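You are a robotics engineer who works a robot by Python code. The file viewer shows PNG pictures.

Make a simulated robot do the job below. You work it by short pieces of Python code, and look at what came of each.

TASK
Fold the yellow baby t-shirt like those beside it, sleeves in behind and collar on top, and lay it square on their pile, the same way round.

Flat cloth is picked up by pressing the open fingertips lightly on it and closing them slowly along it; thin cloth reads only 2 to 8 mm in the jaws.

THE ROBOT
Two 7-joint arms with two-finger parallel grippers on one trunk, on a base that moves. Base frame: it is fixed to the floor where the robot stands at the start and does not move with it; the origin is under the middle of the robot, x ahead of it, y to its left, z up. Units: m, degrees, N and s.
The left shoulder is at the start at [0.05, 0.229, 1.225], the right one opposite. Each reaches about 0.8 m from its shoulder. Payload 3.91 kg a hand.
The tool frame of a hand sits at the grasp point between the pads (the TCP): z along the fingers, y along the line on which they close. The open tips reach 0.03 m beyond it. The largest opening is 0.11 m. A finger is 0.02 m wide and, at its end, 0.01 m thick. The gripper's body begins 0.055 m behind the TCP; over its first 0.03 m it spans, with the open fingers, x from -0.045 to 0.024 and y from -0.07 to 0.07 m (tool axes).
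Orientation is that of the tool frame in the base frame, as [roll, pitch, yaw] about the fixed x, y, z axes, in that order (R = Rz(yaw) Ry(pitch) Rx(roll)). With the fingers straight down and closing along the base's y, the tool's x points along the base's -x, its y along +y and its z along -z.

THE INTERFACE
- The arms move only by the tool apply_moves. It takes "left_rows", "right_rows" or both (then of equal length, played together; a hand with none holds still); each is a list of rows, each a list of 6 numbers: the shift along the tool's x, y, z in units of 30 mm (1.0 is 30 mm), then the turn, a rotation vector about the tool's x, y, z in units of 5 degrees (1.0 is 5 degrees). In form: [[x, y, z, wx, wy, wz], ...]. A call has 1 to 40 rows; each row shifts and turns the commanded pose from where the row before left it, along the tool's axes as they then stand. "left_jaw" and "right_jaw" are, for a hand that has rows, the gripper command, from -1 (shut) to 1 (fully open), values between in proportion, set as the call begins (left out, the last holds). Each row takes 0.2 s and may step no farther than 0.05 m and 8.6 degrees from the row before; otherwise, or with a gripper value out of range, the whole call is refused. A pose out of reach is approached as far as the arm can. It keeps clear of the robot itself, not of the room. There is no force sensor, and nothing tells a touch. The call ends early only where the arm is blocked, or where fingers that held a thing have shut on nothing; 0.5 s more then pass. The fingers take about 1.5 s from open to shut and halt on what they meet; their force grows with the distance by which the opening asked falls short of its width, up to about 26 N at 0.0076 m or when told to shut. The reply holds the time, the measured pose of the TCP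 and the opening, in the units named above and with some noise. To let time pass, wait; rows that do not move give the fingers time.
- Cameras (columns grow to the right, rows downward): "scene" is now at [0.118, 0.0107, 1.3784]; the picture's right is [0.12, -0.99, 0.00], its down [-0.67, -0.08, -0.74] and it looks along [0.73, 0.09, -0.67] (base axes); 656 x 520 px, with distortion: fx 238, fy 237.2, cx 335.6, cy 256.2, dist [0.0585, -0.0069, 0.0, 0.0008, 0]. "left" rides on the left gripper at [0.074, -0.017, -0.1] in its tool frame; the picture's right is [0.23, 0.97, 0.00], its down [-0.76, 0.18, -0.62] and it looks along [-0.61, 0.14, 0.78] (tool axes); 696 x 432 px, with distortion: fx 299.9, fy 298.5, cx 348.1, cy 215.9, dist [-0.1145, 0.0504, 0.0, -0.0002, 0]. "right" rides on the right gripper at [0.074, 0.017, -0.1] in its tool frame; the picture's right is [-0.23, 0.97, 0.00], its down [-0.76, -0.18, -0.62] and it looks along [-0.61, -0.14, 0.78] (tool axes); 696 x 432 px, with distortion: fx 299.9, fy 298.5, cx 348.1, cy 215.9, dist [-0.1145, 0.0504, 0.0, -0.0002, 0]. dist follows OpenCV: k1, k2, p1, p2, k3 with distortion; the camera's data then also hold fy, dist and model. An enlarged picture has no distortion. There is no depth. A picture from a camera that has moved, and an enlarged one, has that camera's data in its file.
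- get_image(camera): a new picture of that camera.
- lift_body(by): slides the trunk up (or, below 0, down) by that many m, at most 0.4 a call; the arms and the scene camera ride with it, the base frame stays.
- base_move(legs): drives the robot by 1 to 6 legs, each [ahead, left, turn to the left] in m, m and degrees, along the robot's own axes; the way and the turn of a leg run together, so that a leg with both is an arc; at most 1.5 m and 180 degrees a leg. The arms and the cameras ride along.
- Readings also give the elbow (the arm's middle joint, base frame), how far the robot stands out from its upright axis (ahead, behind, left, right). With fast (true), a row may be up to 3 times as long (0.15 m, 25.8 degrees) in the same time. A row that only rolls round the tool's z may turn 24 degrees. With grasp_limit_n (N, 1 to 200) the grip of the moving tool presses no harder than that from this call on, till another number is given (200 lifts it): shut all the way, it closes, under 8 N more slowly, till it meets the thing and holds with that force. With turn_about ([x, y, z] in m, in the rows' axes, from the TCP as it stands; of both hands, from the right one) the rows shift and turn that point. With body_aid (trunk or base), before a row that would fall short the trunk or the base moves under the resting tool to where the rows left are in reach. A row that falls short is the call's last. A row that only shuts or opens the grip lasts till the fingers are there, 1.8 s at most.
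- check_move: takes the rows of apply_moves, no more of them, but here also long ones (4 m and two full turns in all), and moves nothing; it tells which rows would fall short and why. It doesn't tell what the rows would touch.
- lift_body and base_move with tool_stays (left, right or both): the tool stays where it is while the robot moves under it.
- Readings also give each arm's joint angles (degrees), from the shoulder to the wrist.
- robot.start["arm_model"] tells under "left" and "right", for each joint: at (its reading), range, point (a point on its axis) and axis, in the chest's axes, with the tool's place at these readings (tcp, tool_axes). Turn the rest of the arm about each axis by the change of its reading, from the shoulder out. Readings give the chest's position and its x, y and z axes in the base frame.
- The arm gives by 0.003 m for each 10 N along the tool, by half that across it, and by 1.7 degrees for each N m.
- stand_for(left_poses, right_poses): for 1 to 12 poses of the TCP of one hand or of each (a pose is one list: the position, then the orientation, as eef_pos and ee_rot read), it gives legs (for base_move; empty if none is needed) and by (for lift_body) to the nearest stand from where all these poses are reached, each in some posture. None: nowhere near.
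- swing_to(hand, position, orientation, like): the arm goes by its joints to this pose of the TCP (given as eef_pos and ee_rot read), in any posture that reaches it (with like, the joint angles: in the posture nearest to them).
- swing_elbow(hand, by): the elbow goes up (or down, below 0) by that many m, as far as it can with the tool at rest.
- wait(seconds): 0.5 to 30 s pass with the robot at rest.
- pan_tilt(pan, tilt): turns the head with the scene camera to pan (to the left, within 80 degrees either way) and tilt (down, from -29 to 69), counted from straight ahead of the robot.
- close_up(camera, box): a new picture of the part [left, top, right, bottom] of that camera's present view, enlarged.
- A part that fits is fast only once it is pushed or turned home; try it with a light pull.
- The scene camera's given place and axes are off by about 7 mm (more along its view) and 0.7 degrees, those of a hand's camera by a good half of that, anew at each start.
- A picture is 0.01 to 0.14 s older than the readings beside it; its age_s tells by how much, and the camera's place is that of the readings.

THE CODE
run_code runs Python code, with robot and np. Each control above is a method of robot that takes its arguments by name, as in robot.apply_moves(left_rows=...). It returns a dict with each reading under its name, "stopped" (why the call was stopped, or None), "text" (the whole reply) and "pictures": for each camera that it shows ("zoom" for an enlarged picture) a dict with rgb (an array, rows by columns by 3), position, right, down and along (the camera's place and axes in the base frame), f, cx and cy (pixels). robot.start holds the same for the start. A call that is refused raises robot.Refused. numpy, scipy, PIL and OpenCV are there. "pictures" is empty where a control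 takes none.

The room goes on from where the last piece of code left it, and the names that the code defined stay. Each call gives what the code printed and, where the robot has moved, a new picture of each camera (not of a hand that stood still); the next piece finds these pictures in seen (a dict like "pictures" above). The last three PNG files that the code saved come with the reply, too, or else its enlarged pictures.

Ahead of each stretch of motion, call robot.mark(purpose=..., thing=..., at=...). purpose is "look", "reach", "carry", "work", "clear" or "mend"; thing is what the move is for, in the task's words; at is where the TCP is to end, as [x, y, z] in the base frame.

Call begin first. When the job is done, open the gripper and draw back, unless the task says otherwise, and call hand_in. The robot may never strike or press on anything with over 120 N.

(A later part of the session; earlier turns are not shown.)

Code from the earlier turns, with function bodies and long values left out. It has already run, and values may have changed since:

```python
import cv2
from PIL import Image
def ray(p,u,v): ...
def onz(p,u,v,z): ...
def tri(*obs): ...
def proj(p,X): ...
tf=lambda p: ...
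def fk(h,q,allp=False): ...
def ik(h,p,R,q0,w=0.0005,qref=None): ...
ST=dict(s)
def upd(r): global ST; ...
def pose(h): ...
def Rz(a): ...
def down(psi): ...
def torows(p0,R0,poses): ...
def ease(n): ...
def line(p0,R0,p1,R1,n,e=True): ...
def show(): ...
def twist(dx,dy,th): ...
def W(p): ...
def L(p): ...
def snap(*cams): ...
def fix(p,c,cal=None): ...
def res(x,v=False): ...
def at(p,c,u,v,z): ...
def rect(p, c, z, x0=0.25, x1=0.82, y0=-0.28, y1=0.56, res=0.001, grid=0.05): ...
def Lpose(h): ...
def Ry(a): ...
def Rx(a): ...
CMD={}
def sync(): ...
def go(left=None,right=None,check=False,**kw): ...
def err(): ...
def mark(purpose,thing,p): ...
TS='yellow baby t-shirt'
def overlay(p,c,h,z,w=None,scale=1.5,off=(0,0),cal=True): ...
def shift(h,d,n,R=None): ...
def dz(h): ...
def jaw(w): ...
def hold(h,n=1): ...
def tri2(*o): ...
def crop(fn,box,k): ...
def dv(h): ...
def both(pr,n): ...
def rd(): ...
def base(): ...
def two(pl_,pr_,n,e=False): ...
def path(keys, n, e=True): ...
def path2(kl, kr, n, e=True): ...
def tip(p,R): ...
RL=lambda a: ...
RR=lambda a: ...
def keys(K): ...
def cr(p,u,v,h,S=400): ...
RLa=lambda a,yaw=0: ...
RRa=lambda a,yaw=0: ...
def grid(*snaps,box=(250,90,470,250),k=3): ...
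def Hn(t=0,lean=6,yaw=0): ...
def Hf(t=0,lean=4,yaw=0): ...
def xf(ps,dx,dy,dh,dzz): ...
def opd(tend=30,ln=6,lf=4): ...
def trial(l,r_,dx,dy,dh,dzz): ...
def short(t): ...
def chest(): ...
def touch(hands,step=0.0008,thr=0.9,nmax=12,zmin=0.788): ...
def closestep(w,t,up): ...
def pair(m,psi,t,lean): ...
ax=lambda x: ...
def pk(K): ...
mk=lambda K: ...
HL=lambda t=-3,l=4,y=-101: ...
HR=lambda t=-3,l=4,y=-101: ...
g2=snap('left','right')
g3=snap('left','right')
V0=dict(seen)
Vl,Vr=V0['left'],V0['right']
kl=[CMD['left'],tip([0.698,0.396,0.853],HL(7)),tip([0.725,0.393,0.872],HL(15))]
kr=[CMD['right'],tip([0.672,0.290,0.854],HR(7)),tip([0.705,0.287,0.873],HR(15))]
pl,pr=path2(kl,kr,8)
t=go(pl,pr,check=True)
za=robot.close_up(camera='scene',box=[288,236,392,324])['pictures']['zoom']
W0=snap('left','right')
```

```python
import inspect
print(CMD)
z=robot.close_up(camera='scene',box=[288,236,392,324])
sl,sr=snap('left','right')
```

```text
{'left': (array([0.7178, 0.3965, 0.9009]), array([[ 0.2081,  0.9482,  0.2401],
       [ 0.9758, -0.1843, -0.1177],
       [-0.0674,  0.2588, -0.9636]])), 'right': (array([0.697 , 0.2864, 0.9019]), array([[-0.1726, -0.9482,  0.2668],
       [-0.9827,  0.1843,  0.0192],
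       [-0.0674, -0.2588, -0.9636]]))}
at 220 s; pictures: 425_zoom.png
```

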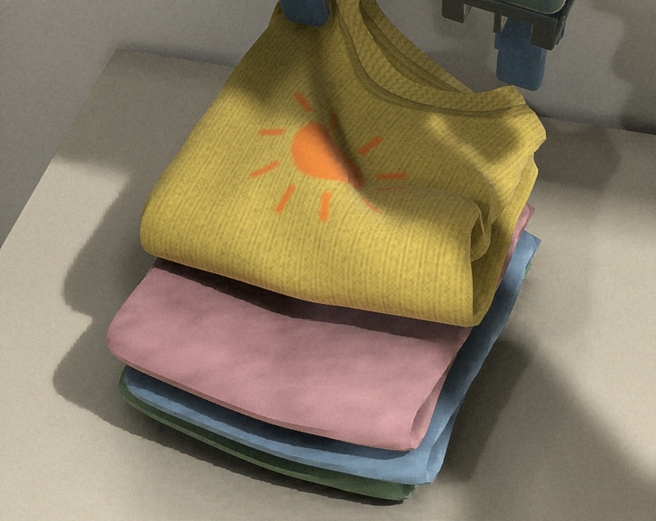

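```python
S0=snap('scene','left','right')
Image.fromarray(np.vstack([cv2.resize(np.ascontiguousarray(S0[c]['rgb']),None,fx=1.5,fy=1.5,interpolation=cv2.INTER_CUBIC) for c in('left','right')])).save('a.png')
z=robot.close_up(camera='scene',box=[268,200,412,324])['pictures']['zoom']
Image.fromarray(z['rgb']).save('b.png')
Image.fromarray(cv2.resize(S0['scene']['rgb'],None,fx=1.5,fy=1.5)).save('c.png')
err()
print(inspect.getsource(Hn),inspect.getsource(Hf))
```

```text
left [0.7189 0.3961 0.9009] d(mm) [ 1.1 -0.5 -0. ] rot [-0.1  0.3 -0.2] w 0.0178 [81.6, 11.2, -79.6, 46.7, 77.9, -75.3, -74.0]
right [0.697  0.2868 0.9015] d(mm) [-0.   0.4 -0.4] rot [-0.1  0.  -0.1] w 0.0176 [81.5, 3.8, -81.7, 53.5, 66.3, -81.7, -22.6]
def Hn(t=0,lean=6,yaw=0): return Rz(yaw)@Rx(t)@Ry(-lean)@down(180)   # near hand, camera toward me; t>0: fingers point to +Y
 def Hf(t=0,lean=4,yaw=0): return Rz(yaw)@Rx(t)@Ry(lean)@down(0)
at 220 s; pictures: a.png, b.png, c.png
```

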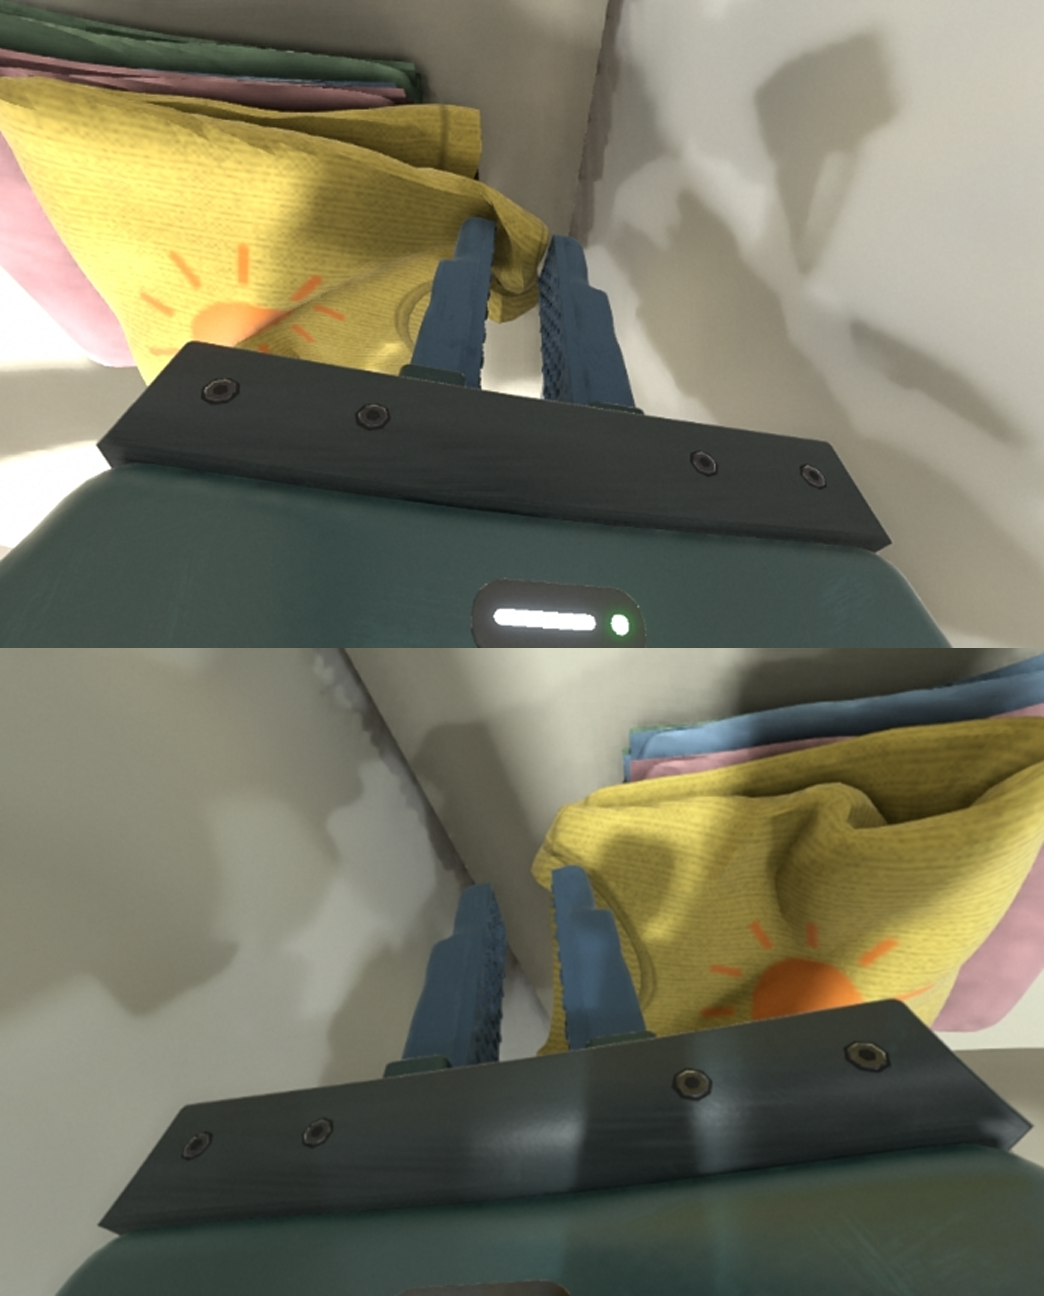

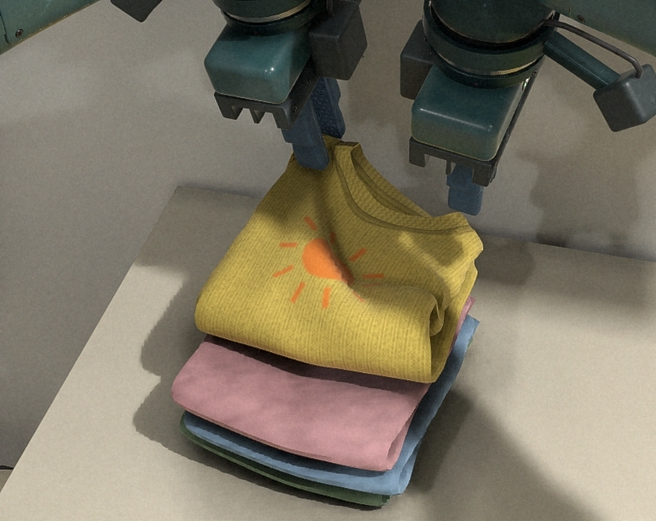

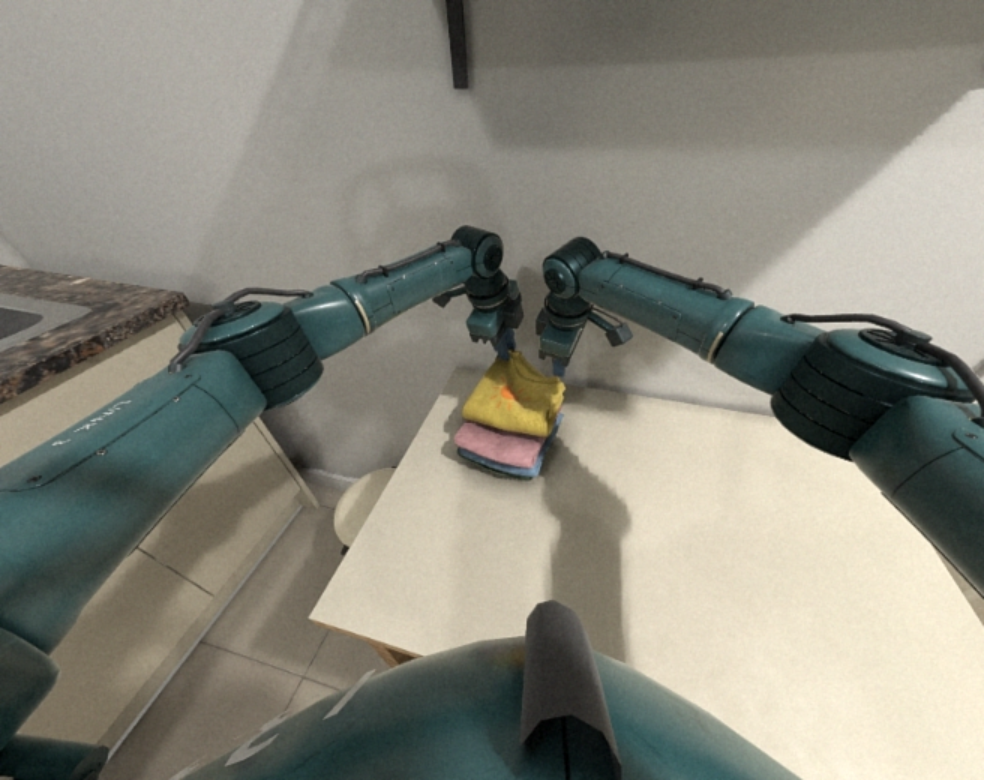

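```python
k1=tip((0.708,0.396,0.857),HL(11));k2=tip((0.694,0.398,0.840),HL(7))
pl,_=path2([CMD['left'],k1,k2],[CMD['right']]*3,7)
print(go(pl,None,check=True))
mark('mend',TS,k2[0])
r=go(pl,None);err()
S1=snap('scene','left','right')
Image.fromarray(np.vstack([cv2.resize(np.ascontiguousarray(S1[c]['rgb']),None,fx=1.5,fy=1.5,interpolation=cv2.INTER_CUBIC) for c in('left','right')])).save('a.png')
z1=robot.close_up(camera='scene',box=[288,236,392,324])['pictures']['zoom']
Image.fromarray(z1['rgb']).save('b.png')
```

```text
every row is in reach
left [0.6914 0.4011 0.8698] d(mm) [0.6 0.4 0.1] rot [-0.2  0.1 -0. ] w 0.0176 [79.2, 11.3, -80.3, 46.7, 79.2, -80.3, -73.8]
right [0.697  0.2869 0.9014] d(mm) [ 0.   0.5 -0.5] rot [-0.   0.1 -0.1] w 0.0176 [81.5, 3.8, -81.7, 53.5, 66.4, -81.7, -22.6]
at 222 s; pictures: scene, left, a.png, b.png
```

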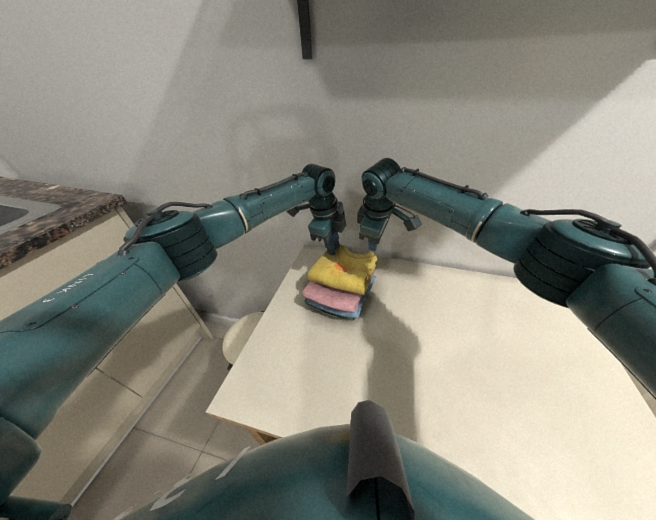

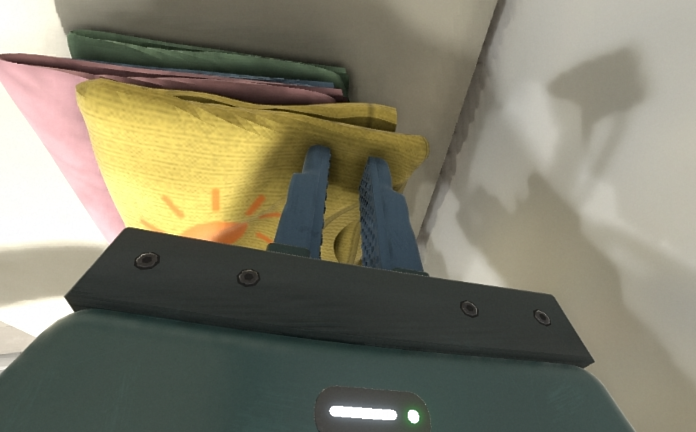

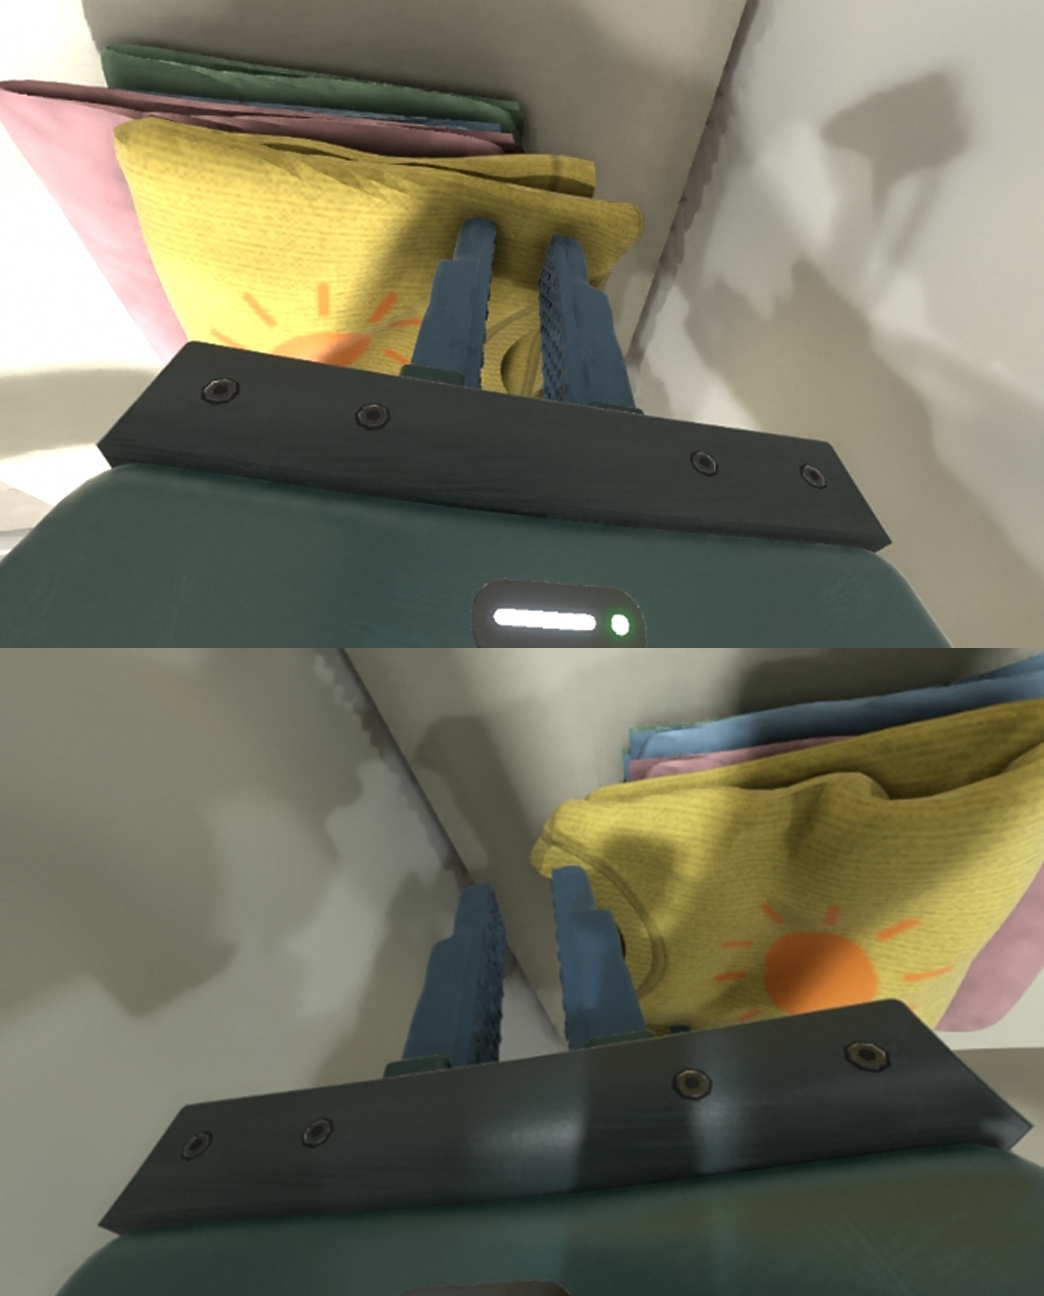

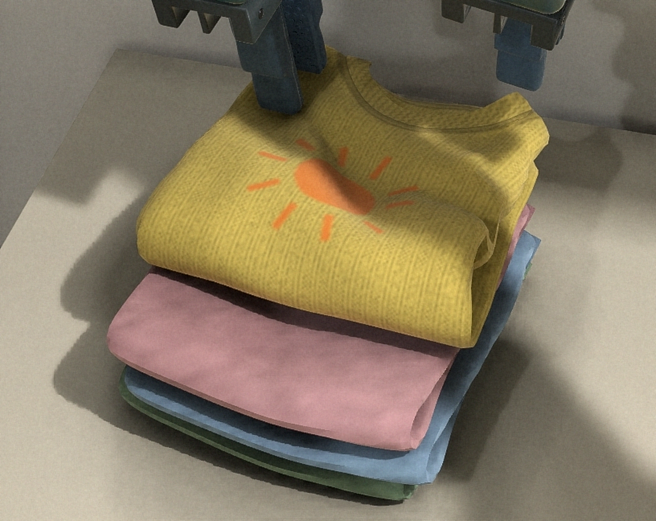

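```python
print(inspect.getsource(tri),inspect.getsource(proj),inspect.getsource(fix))
# left shoulder corner / collar tip, hem corner
print('L hem',tri2(('l',S0['left'],480/1.5,108/1.5),('l',S1['left'],594/1.5,161/1.5)))
print('sun', tri2(('s',z1,335,187),('r',S1['right'],820/1.5,(973-648)/1.5)))
print('R collar tip', tri2(('s',z1,513,94),('r',S1['right'],533/1.5,(860-648)/1.5)))
print('R shoulder', tri2(('s',z1,549,137),('r',S1['right'],570/1.5,(802-648)/1.5)))
print('L shoulder', tri2(('s',z1,290,45),('l',S1['left'],640/1.5,208/1.5)))
print('kink', tri2(('s',z1,484,222),('r',S1['right'],872/1.5,(780-648)/1.5)))
print('L fold', tri2(('s',z1,138,228),('l',S1['left'],116/1.5,130/1.5)))
for zz in(0.82,0.83,0.84):
    print(zz,'Lsh',at(S1['left'],'l',640/1.5,208/1.5,zz),'Lfold',at(S1['left'],'l',116/1.5,130/1.5,zz),'s',at(z1,'s',140,255,zz),at(z1,'s',472,345,zz))
ims=[rect(S1['left'],'l',0.83,0.49,0.78,0.24,0.48,0.0005,0.02),rect(S1['right'],'r',0.83,0.49,0.78,0.24,0.48,0.0005,0.02),rect(z1,'s',0.83,0.49,0.78,0.24,0.48,0.0005,0.02)]
Image.fromarray(np.hstack(ims)).save('a.png')
```

```text
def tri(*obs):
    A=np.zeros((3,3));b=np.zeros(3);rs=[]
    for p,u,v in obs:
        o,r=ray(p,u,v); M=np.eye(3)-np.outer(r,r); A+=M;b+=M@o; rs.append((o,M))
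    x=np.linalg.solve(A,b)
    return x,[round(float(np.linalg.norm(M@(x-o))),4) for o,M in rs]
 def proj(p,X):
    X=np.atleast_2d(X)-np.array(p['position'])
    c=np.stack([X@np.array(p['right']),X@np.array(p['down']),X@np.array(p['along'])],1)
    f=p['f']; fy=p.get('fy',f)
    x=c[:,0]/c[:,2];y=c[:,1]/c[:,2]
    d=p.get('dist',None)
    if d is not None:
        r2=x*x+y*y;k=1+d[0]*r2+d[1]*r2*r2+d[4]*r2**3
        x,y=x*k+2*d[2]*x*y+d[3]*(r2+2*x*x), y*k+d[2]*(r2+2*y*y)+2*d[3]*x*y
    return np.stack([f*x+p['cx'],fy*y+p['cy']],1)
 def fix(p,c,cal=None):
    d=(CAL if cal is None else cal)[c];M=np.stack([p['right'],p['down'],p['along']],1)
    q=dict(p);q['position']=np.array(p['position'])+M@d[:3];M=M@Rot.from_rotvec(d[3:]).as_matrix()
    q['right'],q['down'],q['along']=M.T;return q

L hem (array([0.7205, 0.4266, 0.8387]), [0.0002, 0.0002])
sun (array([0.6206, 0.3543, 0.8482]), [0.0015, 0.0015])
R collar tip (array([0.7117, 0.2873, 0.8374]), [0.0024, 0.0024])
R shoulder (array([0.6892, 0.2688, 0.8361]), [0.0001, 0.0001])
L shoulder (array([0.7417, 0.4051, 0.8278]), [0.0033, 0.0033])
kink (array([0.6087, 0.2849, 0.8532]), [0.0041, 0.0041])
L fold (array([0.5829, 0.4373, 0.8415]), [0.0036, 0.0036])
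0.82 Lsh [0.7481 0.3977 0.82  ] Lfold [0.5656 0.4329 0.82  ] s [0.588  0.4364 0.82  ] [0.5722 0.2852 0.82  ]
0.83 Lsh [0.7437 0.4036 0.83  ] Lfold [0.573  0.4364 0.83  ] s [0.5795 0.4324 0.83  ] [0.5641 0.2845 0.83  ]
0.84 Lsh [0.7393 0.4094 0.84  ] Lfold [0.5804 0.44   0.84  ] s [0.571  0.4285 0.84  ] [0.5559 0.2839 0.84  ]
at 222 s; pictures: a.png
```

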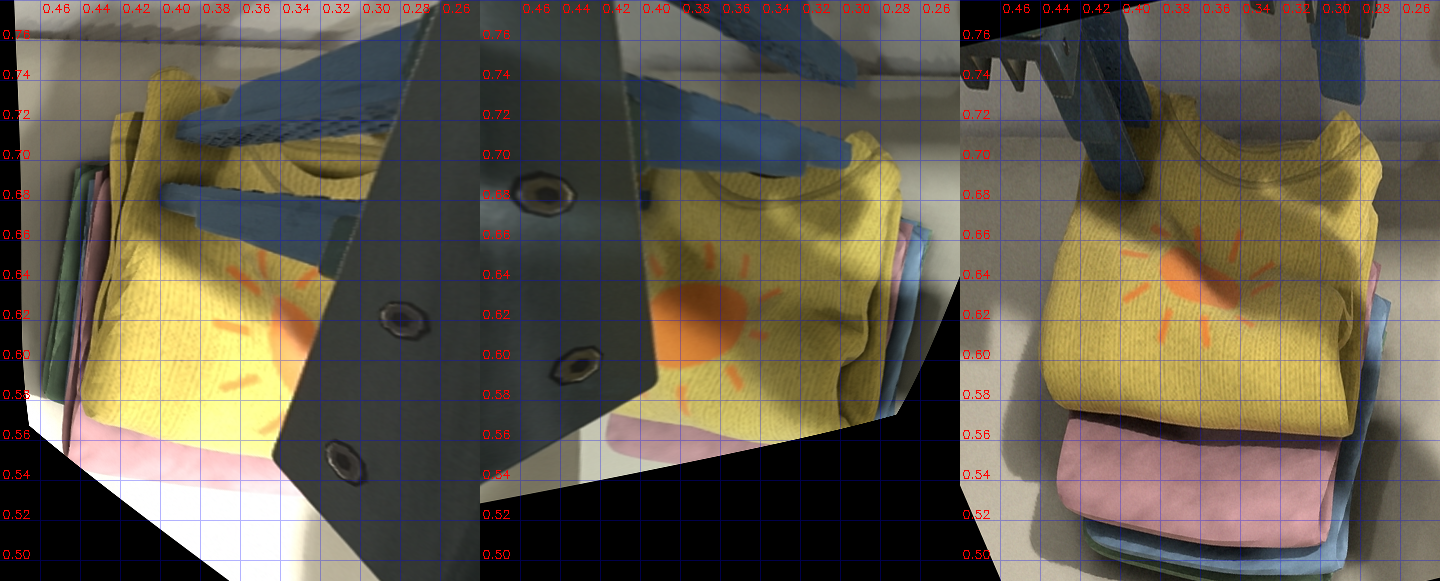

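```python
print({k:(v if not isinstance(v,dict) else '...') for k,v in ST.items() if k not in('text','pictures')})
for h in('left','right'):
    print(h,'elbow',L(np.array(ST[h+'_elbow'])) if h+'_elbow' in ST else None)
print('counter corner',[at(S1['scene'],'s',124,197,zz) for zz in(0.85,0.9,0.95)],at(S1['scene'],'s',0,245,0.9))
print(robot.start['arm_model']['left'])
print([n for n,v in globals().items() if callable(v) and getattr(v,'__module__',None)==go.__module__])
for t,l in((60,10),(60,18),(50,12),(70,15)):
    kl=[CMD['left'],tip((0.685,0.40,0.875),HL(10)),tip((0.60,0.415,0.895),HL(35,8,-99)),tip((0.545,0.423,0.858),HL(t,l,-96)),tip((0.583,0.414,0.838),HL(t,l,-96))]
    kr=[CMD['right'],tip((0.68,0.29,0.885),HR(17)),tip((0.59,0.30,0.895),HR(35,8,-99)),tip((0.538,0.308,0.858),HR(t,l,-96)),tip((0.575,0.313,0.838),HR(t,l,-96))]
    pl,pr=path2(kl,kr,22)
    print(t,l,go(pl,pr,check=True))
```

```text
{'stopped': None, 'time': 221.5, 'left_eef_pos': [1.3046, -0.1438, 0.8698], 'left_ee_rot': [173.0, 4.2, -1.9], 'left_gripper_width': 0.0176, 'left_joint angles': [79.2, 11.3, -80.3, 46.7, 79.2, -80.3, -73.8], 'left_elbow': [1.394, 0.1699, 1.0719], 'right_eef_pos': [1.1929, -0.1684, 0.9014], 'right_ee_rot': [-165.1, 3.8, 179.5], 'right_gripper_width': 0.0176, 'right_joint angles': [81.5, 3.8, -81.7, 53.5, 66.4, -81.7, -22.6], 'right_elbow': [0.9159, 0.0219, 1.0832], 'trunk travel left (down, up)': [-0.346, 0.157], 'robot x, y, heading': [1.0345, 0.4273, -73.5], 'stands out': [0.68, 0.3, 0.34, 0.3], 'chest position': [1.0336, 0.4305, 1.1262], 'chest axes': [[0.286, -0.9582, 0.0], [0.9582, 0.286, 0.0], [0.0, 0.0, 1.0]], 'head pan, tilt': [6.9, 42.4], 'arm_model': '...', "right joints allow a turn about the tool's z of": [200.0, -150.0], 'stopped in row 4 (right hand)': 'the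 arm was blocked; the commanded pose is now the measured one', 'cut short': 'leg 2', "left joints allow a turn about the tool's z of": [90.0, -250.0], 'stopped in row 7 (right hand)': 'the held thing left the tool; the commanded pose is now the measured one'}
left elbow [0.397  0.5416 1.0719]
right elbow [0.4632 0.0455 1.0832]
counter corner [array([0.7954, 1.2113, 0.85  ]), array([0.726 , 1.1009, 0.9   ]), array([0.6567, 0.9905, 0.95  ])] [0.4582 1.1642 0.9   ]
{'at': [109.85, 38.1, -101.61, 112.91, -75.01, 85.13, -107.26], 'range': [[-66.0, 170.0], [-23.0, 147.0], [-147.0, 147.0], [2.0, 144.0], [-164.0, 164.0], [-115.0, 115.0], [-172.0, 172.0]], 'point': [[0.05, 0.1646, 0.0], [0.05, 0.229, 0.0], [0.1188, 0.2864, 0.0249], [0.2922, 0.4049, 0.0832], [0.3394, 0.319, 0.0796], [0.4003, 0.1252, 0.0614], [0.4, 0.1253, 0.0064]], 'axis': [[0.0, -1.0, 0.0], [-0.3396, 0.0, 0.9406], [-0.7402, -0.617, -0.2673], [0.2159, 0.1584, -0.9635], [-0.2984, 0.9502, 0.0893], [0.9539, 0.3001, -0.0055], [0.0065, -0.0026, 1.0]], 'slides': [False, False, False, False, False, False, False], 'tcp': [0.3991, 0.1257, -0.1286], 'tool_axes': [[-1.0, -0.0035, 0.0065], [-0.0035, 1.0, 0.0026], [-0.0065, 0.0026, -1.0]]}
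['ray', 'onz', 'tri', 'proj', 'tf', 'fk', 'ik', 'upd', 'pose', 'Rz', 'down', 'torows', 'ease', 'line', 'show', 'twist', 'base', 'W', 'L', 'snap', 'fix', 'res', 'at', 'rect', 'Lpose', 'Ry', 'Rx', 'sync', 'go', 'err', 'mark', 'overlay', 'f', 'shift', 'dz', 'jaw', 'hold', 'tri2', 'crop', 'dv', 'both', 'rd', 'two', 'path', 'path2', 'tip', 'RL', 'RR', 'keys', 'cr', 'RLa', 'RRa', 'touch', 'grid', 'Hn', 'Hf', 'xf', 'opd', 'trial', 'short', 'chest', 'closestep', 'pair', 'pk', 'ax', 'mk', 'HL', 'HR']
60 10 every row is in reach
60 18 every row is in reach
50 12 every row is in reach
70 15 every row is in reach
at 222 s; pictures: scene
```

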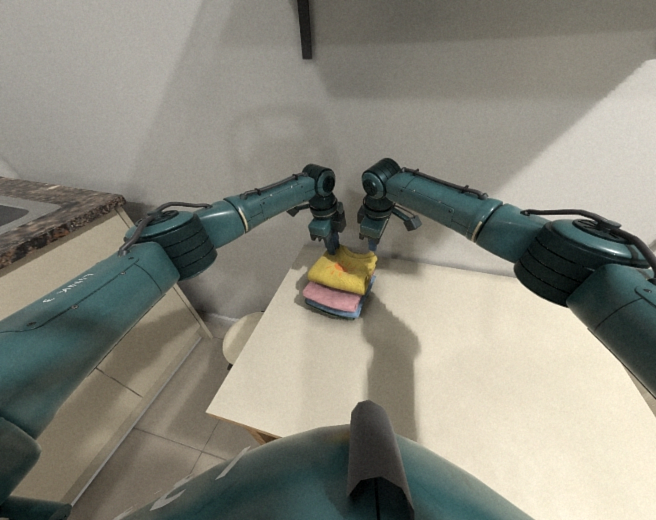

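```python
RLp=HL(65,12,-96);RRp=HR(65,12,-96)
wo=0.056
def lowtip(p,R,w):
    # pose from the inner tip of the lower finger
    y=R[:,1]*np.sign(R[2,1]);return tip(np.array(p)+y*w/2,R)
gL=lowtip((0.591,0.413,0.820),RLp,wo);gR=lowtip((0.579,0.314,0.820),RRp,wo)
preL=(gL[0]-RLp[:,2]*0.035,RLp);preR=(gR[0]-RRp[:,2]*0.035,RRp)
print(gL[0],gR[0],preL[0],preR[0],RLp[:,2],RRp[:,2])
kl=[CMD['left'],tip((0.692,0.399,0.868),HL(8)),tip((0.655,0.406,0.895),HL(22,6,-100)),tip((0.585,0.418,0.892),HL(48,10,-98)),preL]
kr=[CMD['right'],tip((0.695,0.288,0.880),HR(16)),tip((0.650,0.294,0.897),HR(26,6,-100)),tip((0.573,0.305,0.892),HR(49,10,-98)),preR]
pl,pr=path2(kl,kr,18)
print([np.round(p+R[:,2]*0.03,3).tolist() for p,R in pl])
print(go(pl,pr,check=True))
```

```text
[0.577  0.4207 0.8578] [0.5637 0.3093 0.8578] [0.5469 0.4312 0.8722] [0.532  0.3053 0.8722] [ 0.8599 -0.2994 -0.4134] [ 0.9034  0.1141 -0.4134]
[[0.694, 0.398, 0.847], [0.694, 0.398, 0.856], [0.693, 0.399, 0.864], [0.691, 0.399, 0.872], [0.685, 0.401, 0.881], [0.673, 0.403, 0.889], [0.66, 0.405, 0.894], [0.648, 0.407, 0.895], [0.635, 0.409, 0.896], [0.621, 0.412, 0.896], [0.607, 0.414, 0.895], [0.595, 0.416, 0.894], [0.587, 0.418, 0.893], [0.582, 0.419, 0.89], [0.578, 0.42, 0.883], [0.575, 0.421, 0.875], [0.574, 0.422, 0.866], [0.573, 0.422, 0.86]]
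every row is in reach
at 222 s; pictures: scene
```

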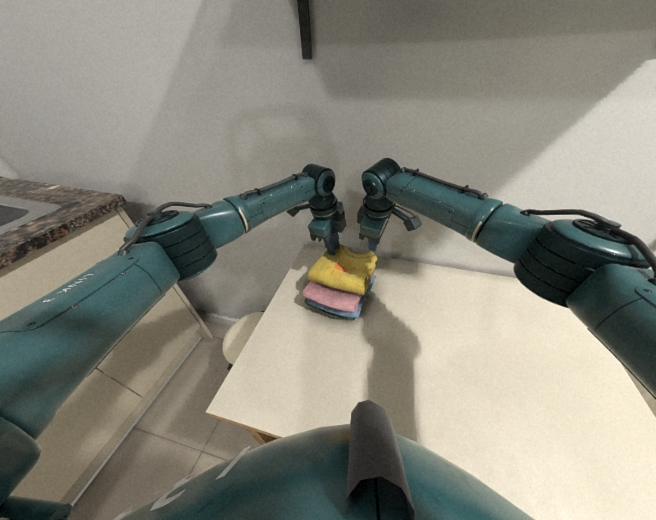

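```python
kl[3]=tip((0.580,0.419,0.895),HL(50,10,-98));kr[3]=tip((0.567,0.305,0.897),HR(51,10,-98))
pl,pr=path2(kl,kr,18)
mark('reach',TS,preL[0])
go(pl[:4],pr[:4])
r=go(pl[4:],pr[4:],left_jaw=jaw(wo),right_jaw=jaw(wo));err()
S2=snap('scene','left','right')
Image.fromarray(np.vstack([cv2.resize(np.ascontiguousarray(S2[c]['rgb']),None,fx=1.5,fy=1.5,interpolation=cv2.INTER_CUBIC) for c in('left','right')])).save('a.png')
z2=robot.close_up(camera='scene',box=[288,236,392,324])['pictures']['zoom']
Image.fromarray(z2['rgb']).save('b.png')
```

```text
left [0.5473 0.4311 0.8721] d(mm) [ 0.4 -0.2 -0.1] rot [-0.   0.1 -0.2] w 0.0556 [45.7, 56.6, -75.2, 121.4, -1.7, -39.6, -14.1]
right [0.5321 0.3059 0.8723] d(mm) [0.  0.5 0.1] rot [ 0.1 -0.  -0. ] w 0.0556 [77.7, 8.4, -113.0, 109.7, 7.9, -97.0, 29.4]
at 226 s; pictures: scene, right, left, a.png, b.png
```

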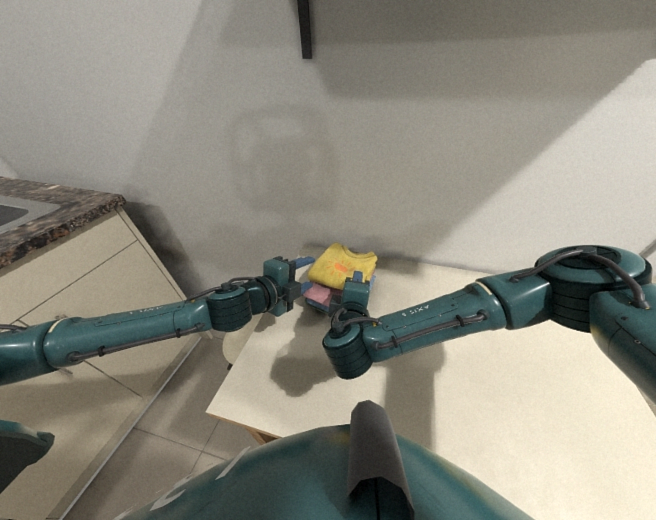

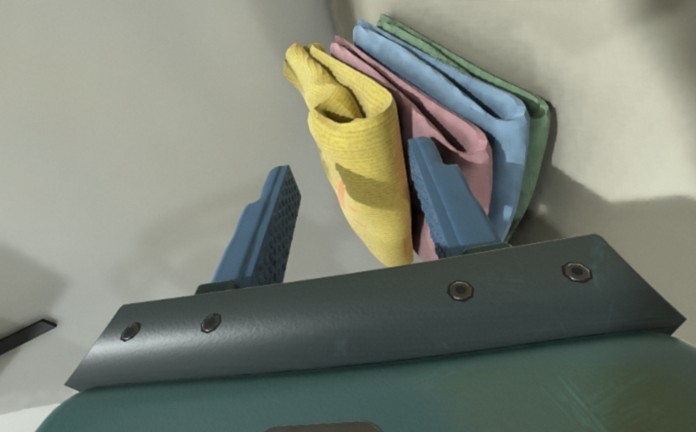

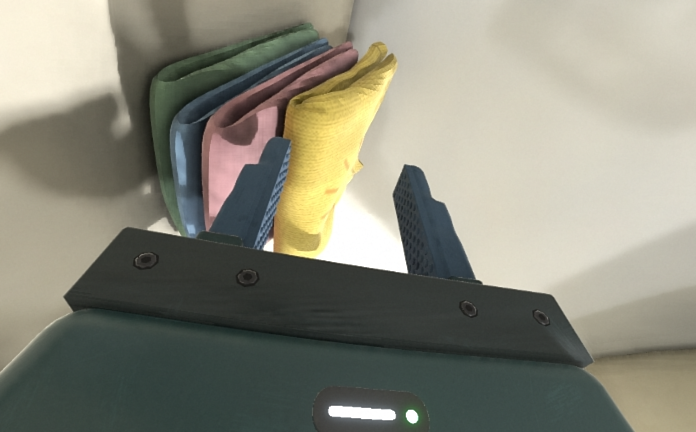

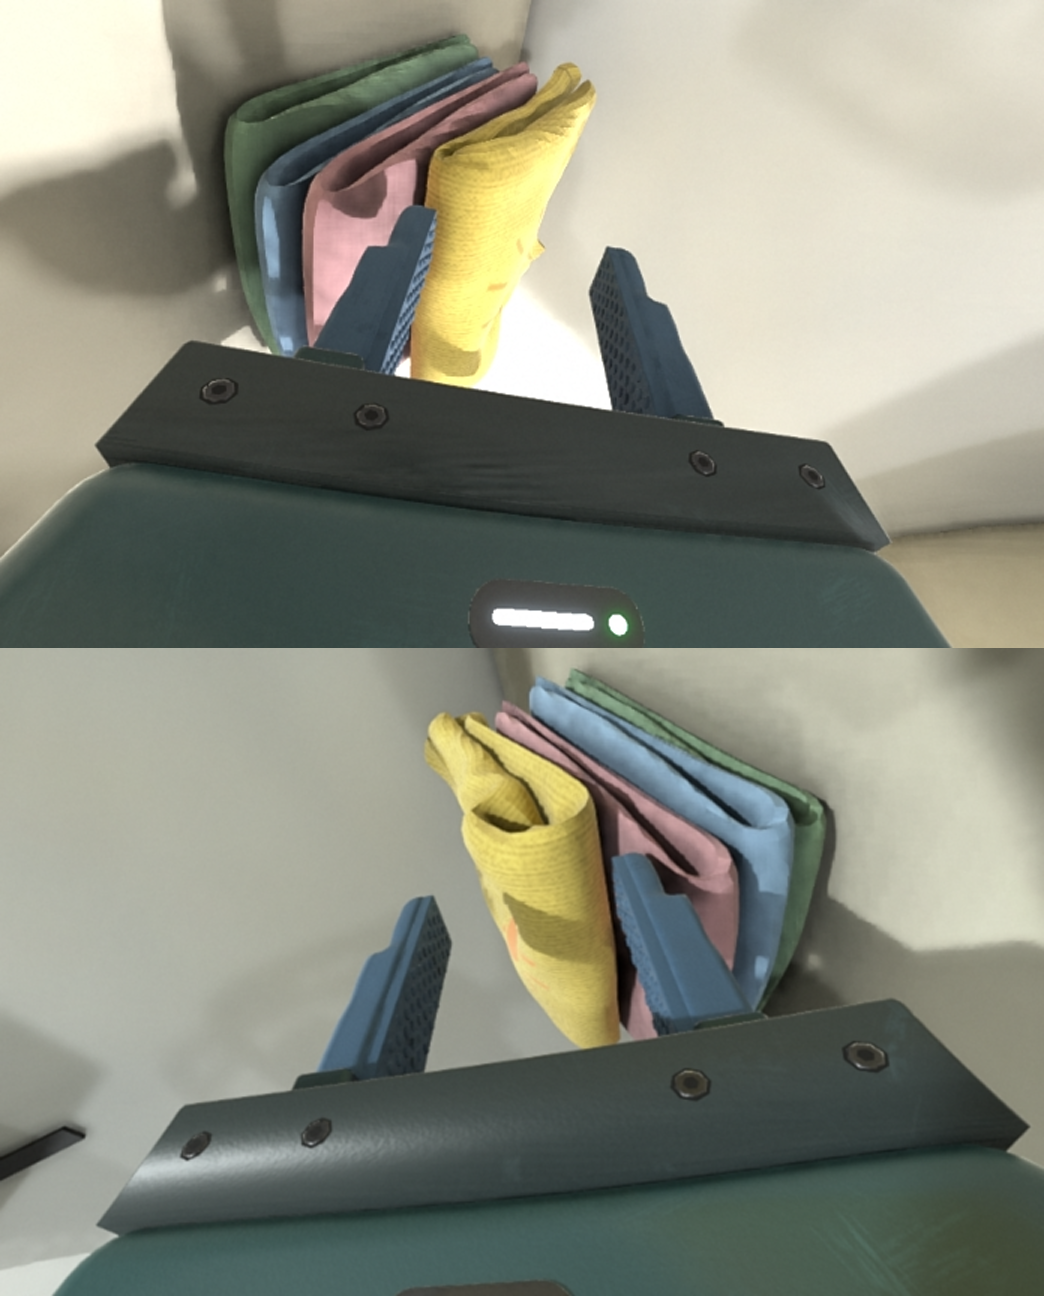

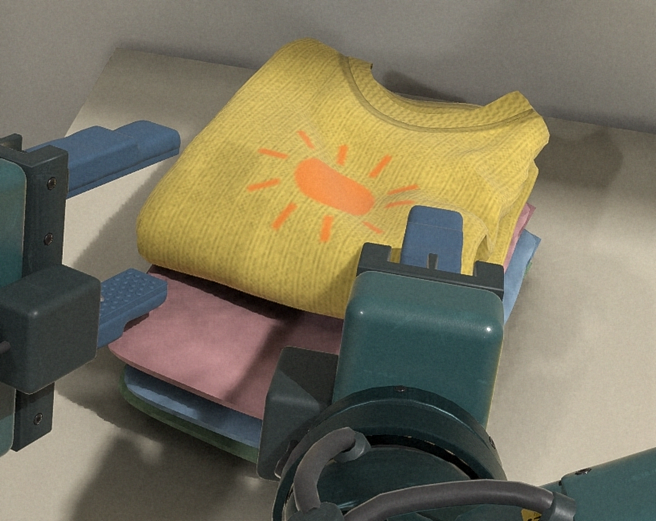

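```python
zl=robot.close_up(camera='left',box=[140,10,460,270])['pictures']['zoom']
zr=robot.close_up(camera='right',box=[250,10,570,270])['pictures']['zoom']
def ov2(p,c,pose_,w,pts=()):
    q=fix(p,c);im=np.ascontiguousarray(p['rgb']).copy()
    P0,R=pose_
    for sg in(-1,1):
        c4=np.array([W(P0+R@[x,sg*y,0.03]) for x,y in[(-.01,w/2),(.01,w/2),(.01,w/2+.01),(-.01,w/2+.01)]])
        cv2.polylines(im,[np.int32(proj(q,c4)+.5)],True,(255,0,0),1)
    P0,R=Lpose({'l':'left','r':'right'}[c])
    for sg in(-1,1):
        c4=np.array([W(P0+R@[x,sg*y,0.03]) for x,y in[(-.01,w/2),(.01,w/2),(.01,w/2+.01),(-.01,w/2+.01)]])
        cv2.polylines(im,[np.int32(proj(q,c4)+.5)],True,(0,255,0),1)
    for x in pts: cv2.circle(im,tuple(np.int32(proj(q,W(np.array(x)))[0]+.5)),3,(0,0,255),-1)
    return im
pk_=[(0.524,0.298,0.805),(0.548,0.440,0.805),(0.699,0.421,0.805),(0.670,0.273,0.805)]
Image.fromarray(np.hstack([ov2(zl,'l',gL,wo,pk_),ov2(zr,'r',gR,wo,pk_)])).save('a.png')
print(zl['rgb'].shape)
```

```text
(434, 696, 3)
at 226 s; pictures: a.png
```

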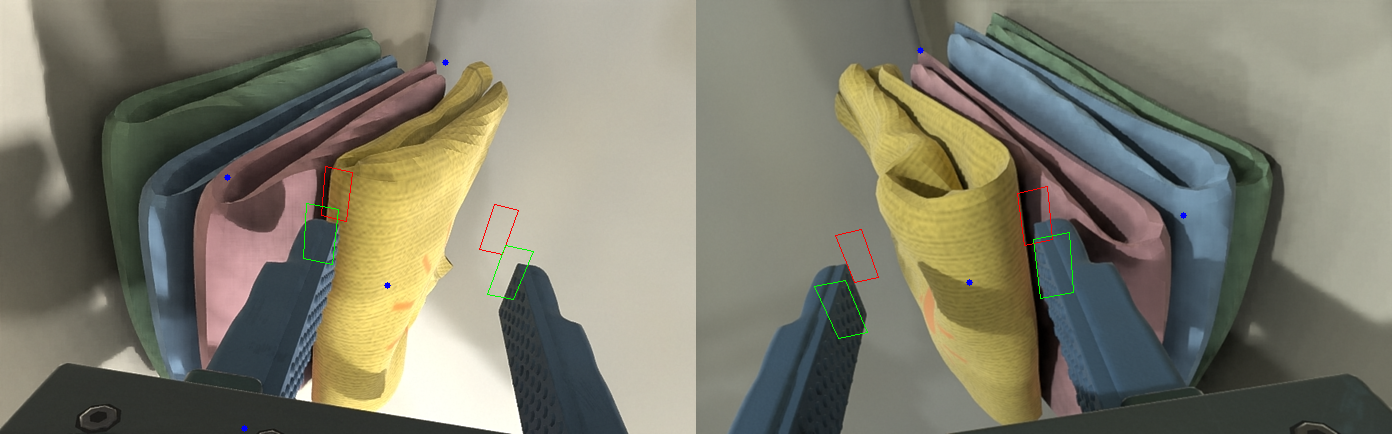

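```python
def onY(p,c,u,v,Y,cal=True):
    o,r=ray(fix(p,c) if cal else p,u,v);o2=L(o);r2=L(o+r)-o2
    return o2+r2*(Y-o2[1])/r2[1],o2
def sil(p,c,pix,Y,cal=True):
    # plane through the camera and two silhouette pixels, cut with the plane at Y -> line in X,z
    q=fix(p,c) if cal else p;rs=[]
    for u,v in pix:
        o,r=ray(q,u,v);o2=L(o);rs.append(L(o+r)-o2)
    n=np.cross(*rs);d=n@o2-n[1]*Y;m=np.array([n[0],n[2]]);k=np.linalg.norm(m)
    return m/k,d/k
def drawsec(lines,pose_,w,name):
    im=np.full((500,700,3),255,np.uint8);T=lambda x,z:(int((x-0.51)*5000),int((0.89-z)*5000))
    for g in np.arange(0.51,0.65,0.01):cv2.line(im,T(g,0.79),T(g,0.89),(220,220,220));cv2.putText(im,'%.2f'%g,(T(g,0)[0],12),0,0.35,(0,0,0))
    for g in np.arange(0.79,0.89,0.01):cv2.line(im,T(0.51,g),T(0.65,g),(220,220,220));cv2.putText(im,'%.2f'%g,(0,T(0,g)[1]),0,0.35,(0,0,0))
    for (m,d),col in lines:
        c0=np.array([0.58,0.83]);p0=c0+m*(d-m@c0);t=np.array([-m[1],m[0]])
        cv2.line(im,T(*(p0-t*.2)),T(*(p0+t*.2)),col,1)
    P0,R=pose_
    for sg in(-1,1):
        c4=[P0+R@[0,sg*y,z] for y,z in[(w/2,-.02),(w/2,.03),(w/2+.01,.03),(w/2+.01,-.02)]]
        cv2.polylines(im,[np.int32([T(c[0],c[2]) for c in c4])],True,(0,0,0),1)
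    return im
Yl,Yr=0.413,0.314
LL=[(sil(zl,'l',[(332,190),(318,330)],Yl,False),(255,0,0)),(sil(zl,'l',[(332,190),(318,330)],Yl),(255,150,150)),
    (sil(zl,'l',[(480,165),(452,235)],Yl,False),(255,0,0)),
    (sil(z2,'s',[(150,264),(215,280)],Yl),(0,160,0)),(sil(S1['left'],'l',[(80,110),(105,185)],Yl),(0,0,255))]
LR=[(sil(zr,'r',[(1018-696,190),(1036-696,340)],Yr,False),(255,0,0)),(sil(zr,'r',[(1018-696,190),(1036-696,340)],Yr),(255,150,150)),
    (sil(zr,'r',[(880-696,220),(920-696,320)],Yr,False),(255,0,0)),
    (sil(z1,'s',[(380,327),(460,346)],Yr),(0,160,0)),(sil(S1['right'],'r',[(1040/1.5,(765-648)/1.5),(985/1.5,(915-648)/1.5)],Yr),(0,0,255))]
Image.fromarray(np.hstack([drawsec(LL,gL,wo,'l'),drawsec(LR,gR,wo,'r')])).save('a.png')
# pink near corners from the present hand views and the scene
print('pink NL',tri2(('l',zl,205,190),('s',z1,108,345)),'pink NR',tri2(('r',zr,1165-696,235),('s',z1,415,447)))
print('yellow NL',tri2(('l',zl,336,160),('s',z1,140,255)),'yellow NR',tri2(('r',zr,1010-696,165),('s',z1,473,346)))
for cal in(False,True):
    print(cal,onY(zl,'l',215,175,0.44,cal)[0],onY(zl,'l',336,160,0.436,cal)[0],onY(zr,'r',1165-696,235,0.298,cal)[0],onY(zr,'r',1010-696,165,0.284,cal)[0])
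```

```text
pink NL (array([0.5441, 0.4378, 0.8044]), [0.0033, 0.0033]) pink NR (array([0.5227, 0.2995, 0.8118]), [0.0001, 0.0001])
yellow NL (array([0.5841, 0.4347, 0.8213]), [0.0022, 0.0022]) yellow NR (array([0.564 , 0.2846, 0.8287]), [0.0008, 0.0008])
False [0.5525 0.44   0.7988] [0.5855 0.436  0.8164] [0.514 0.298 0.814] [0.5551 0.284  0.8308]
True [0.5464 0.44   0.8022] [0.5805 0.436  0.8212] [0.5212 0.298  0.8133] [0.5613 0.284  0.8295]
at 226 s; pictures: a.png
```

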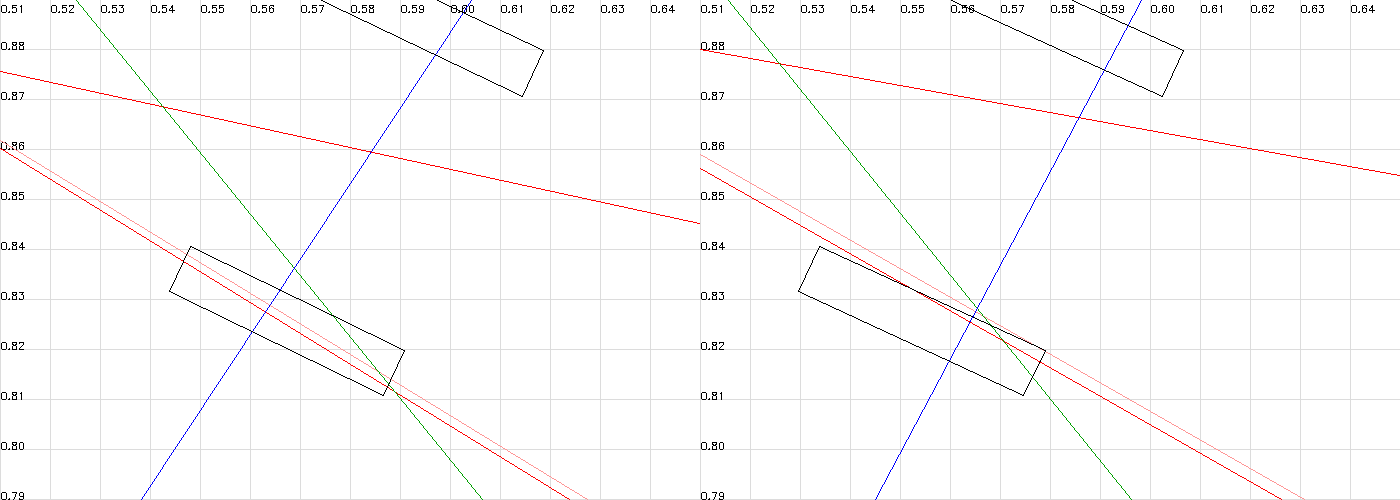

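```python
gL=lowtip((0.5875,0.412,0.8165),RLp,wo);gR=lowtip((0.578,0.316,0.8195),RRp,wo)
pl,pr=path2([CMD['left'],(gL[0]-RLp[:,2]*0.015,RLp),gL],[CMD['right'],(gR[0]-RRp[:,2]*0.015,RRp),gR],6)
print(go(pl,pr,check=True))
mark('reach',TS,gL[0])
r=go(pl,pr);err()
zl3=robot.close_up(camera='left',box=[140,10,460,270])['pictures']['zoom']
zr3=robot.close_up(camera='right',box=[250,10,570,270])['pictures']['zoom']
Image.fromarray(np.hstack([zl3['rgb'],zr3['rgb']])).save('a.png')
z3=robot.close_up(camera='scene',box=[288,236,392,324])['pictures']['zoom']
Image.fromarray(z3['rgb']).save('b.png')
```

```text
every row is in reach
left [0.5731 0.4194 0.8549] d(mm) [-0.4 -0.3  0.6] rot [ 0.2  0.  -0.2] w 0.0556 [46.2, 51.1, -75.6, 114.3, -2.2, -37.9, -14.9]
right [0.5609 0.3125 0.8621] d(mm) [-1.8  1.2  4.8] rot [-0.1 -0.1  0.1] w 0.0542 [77.1, 8.3, -112.6, 103.2, 7.4, -91.0, 28.1]
at 228 s; pictures: scene, right, left, a.png, b.png
```

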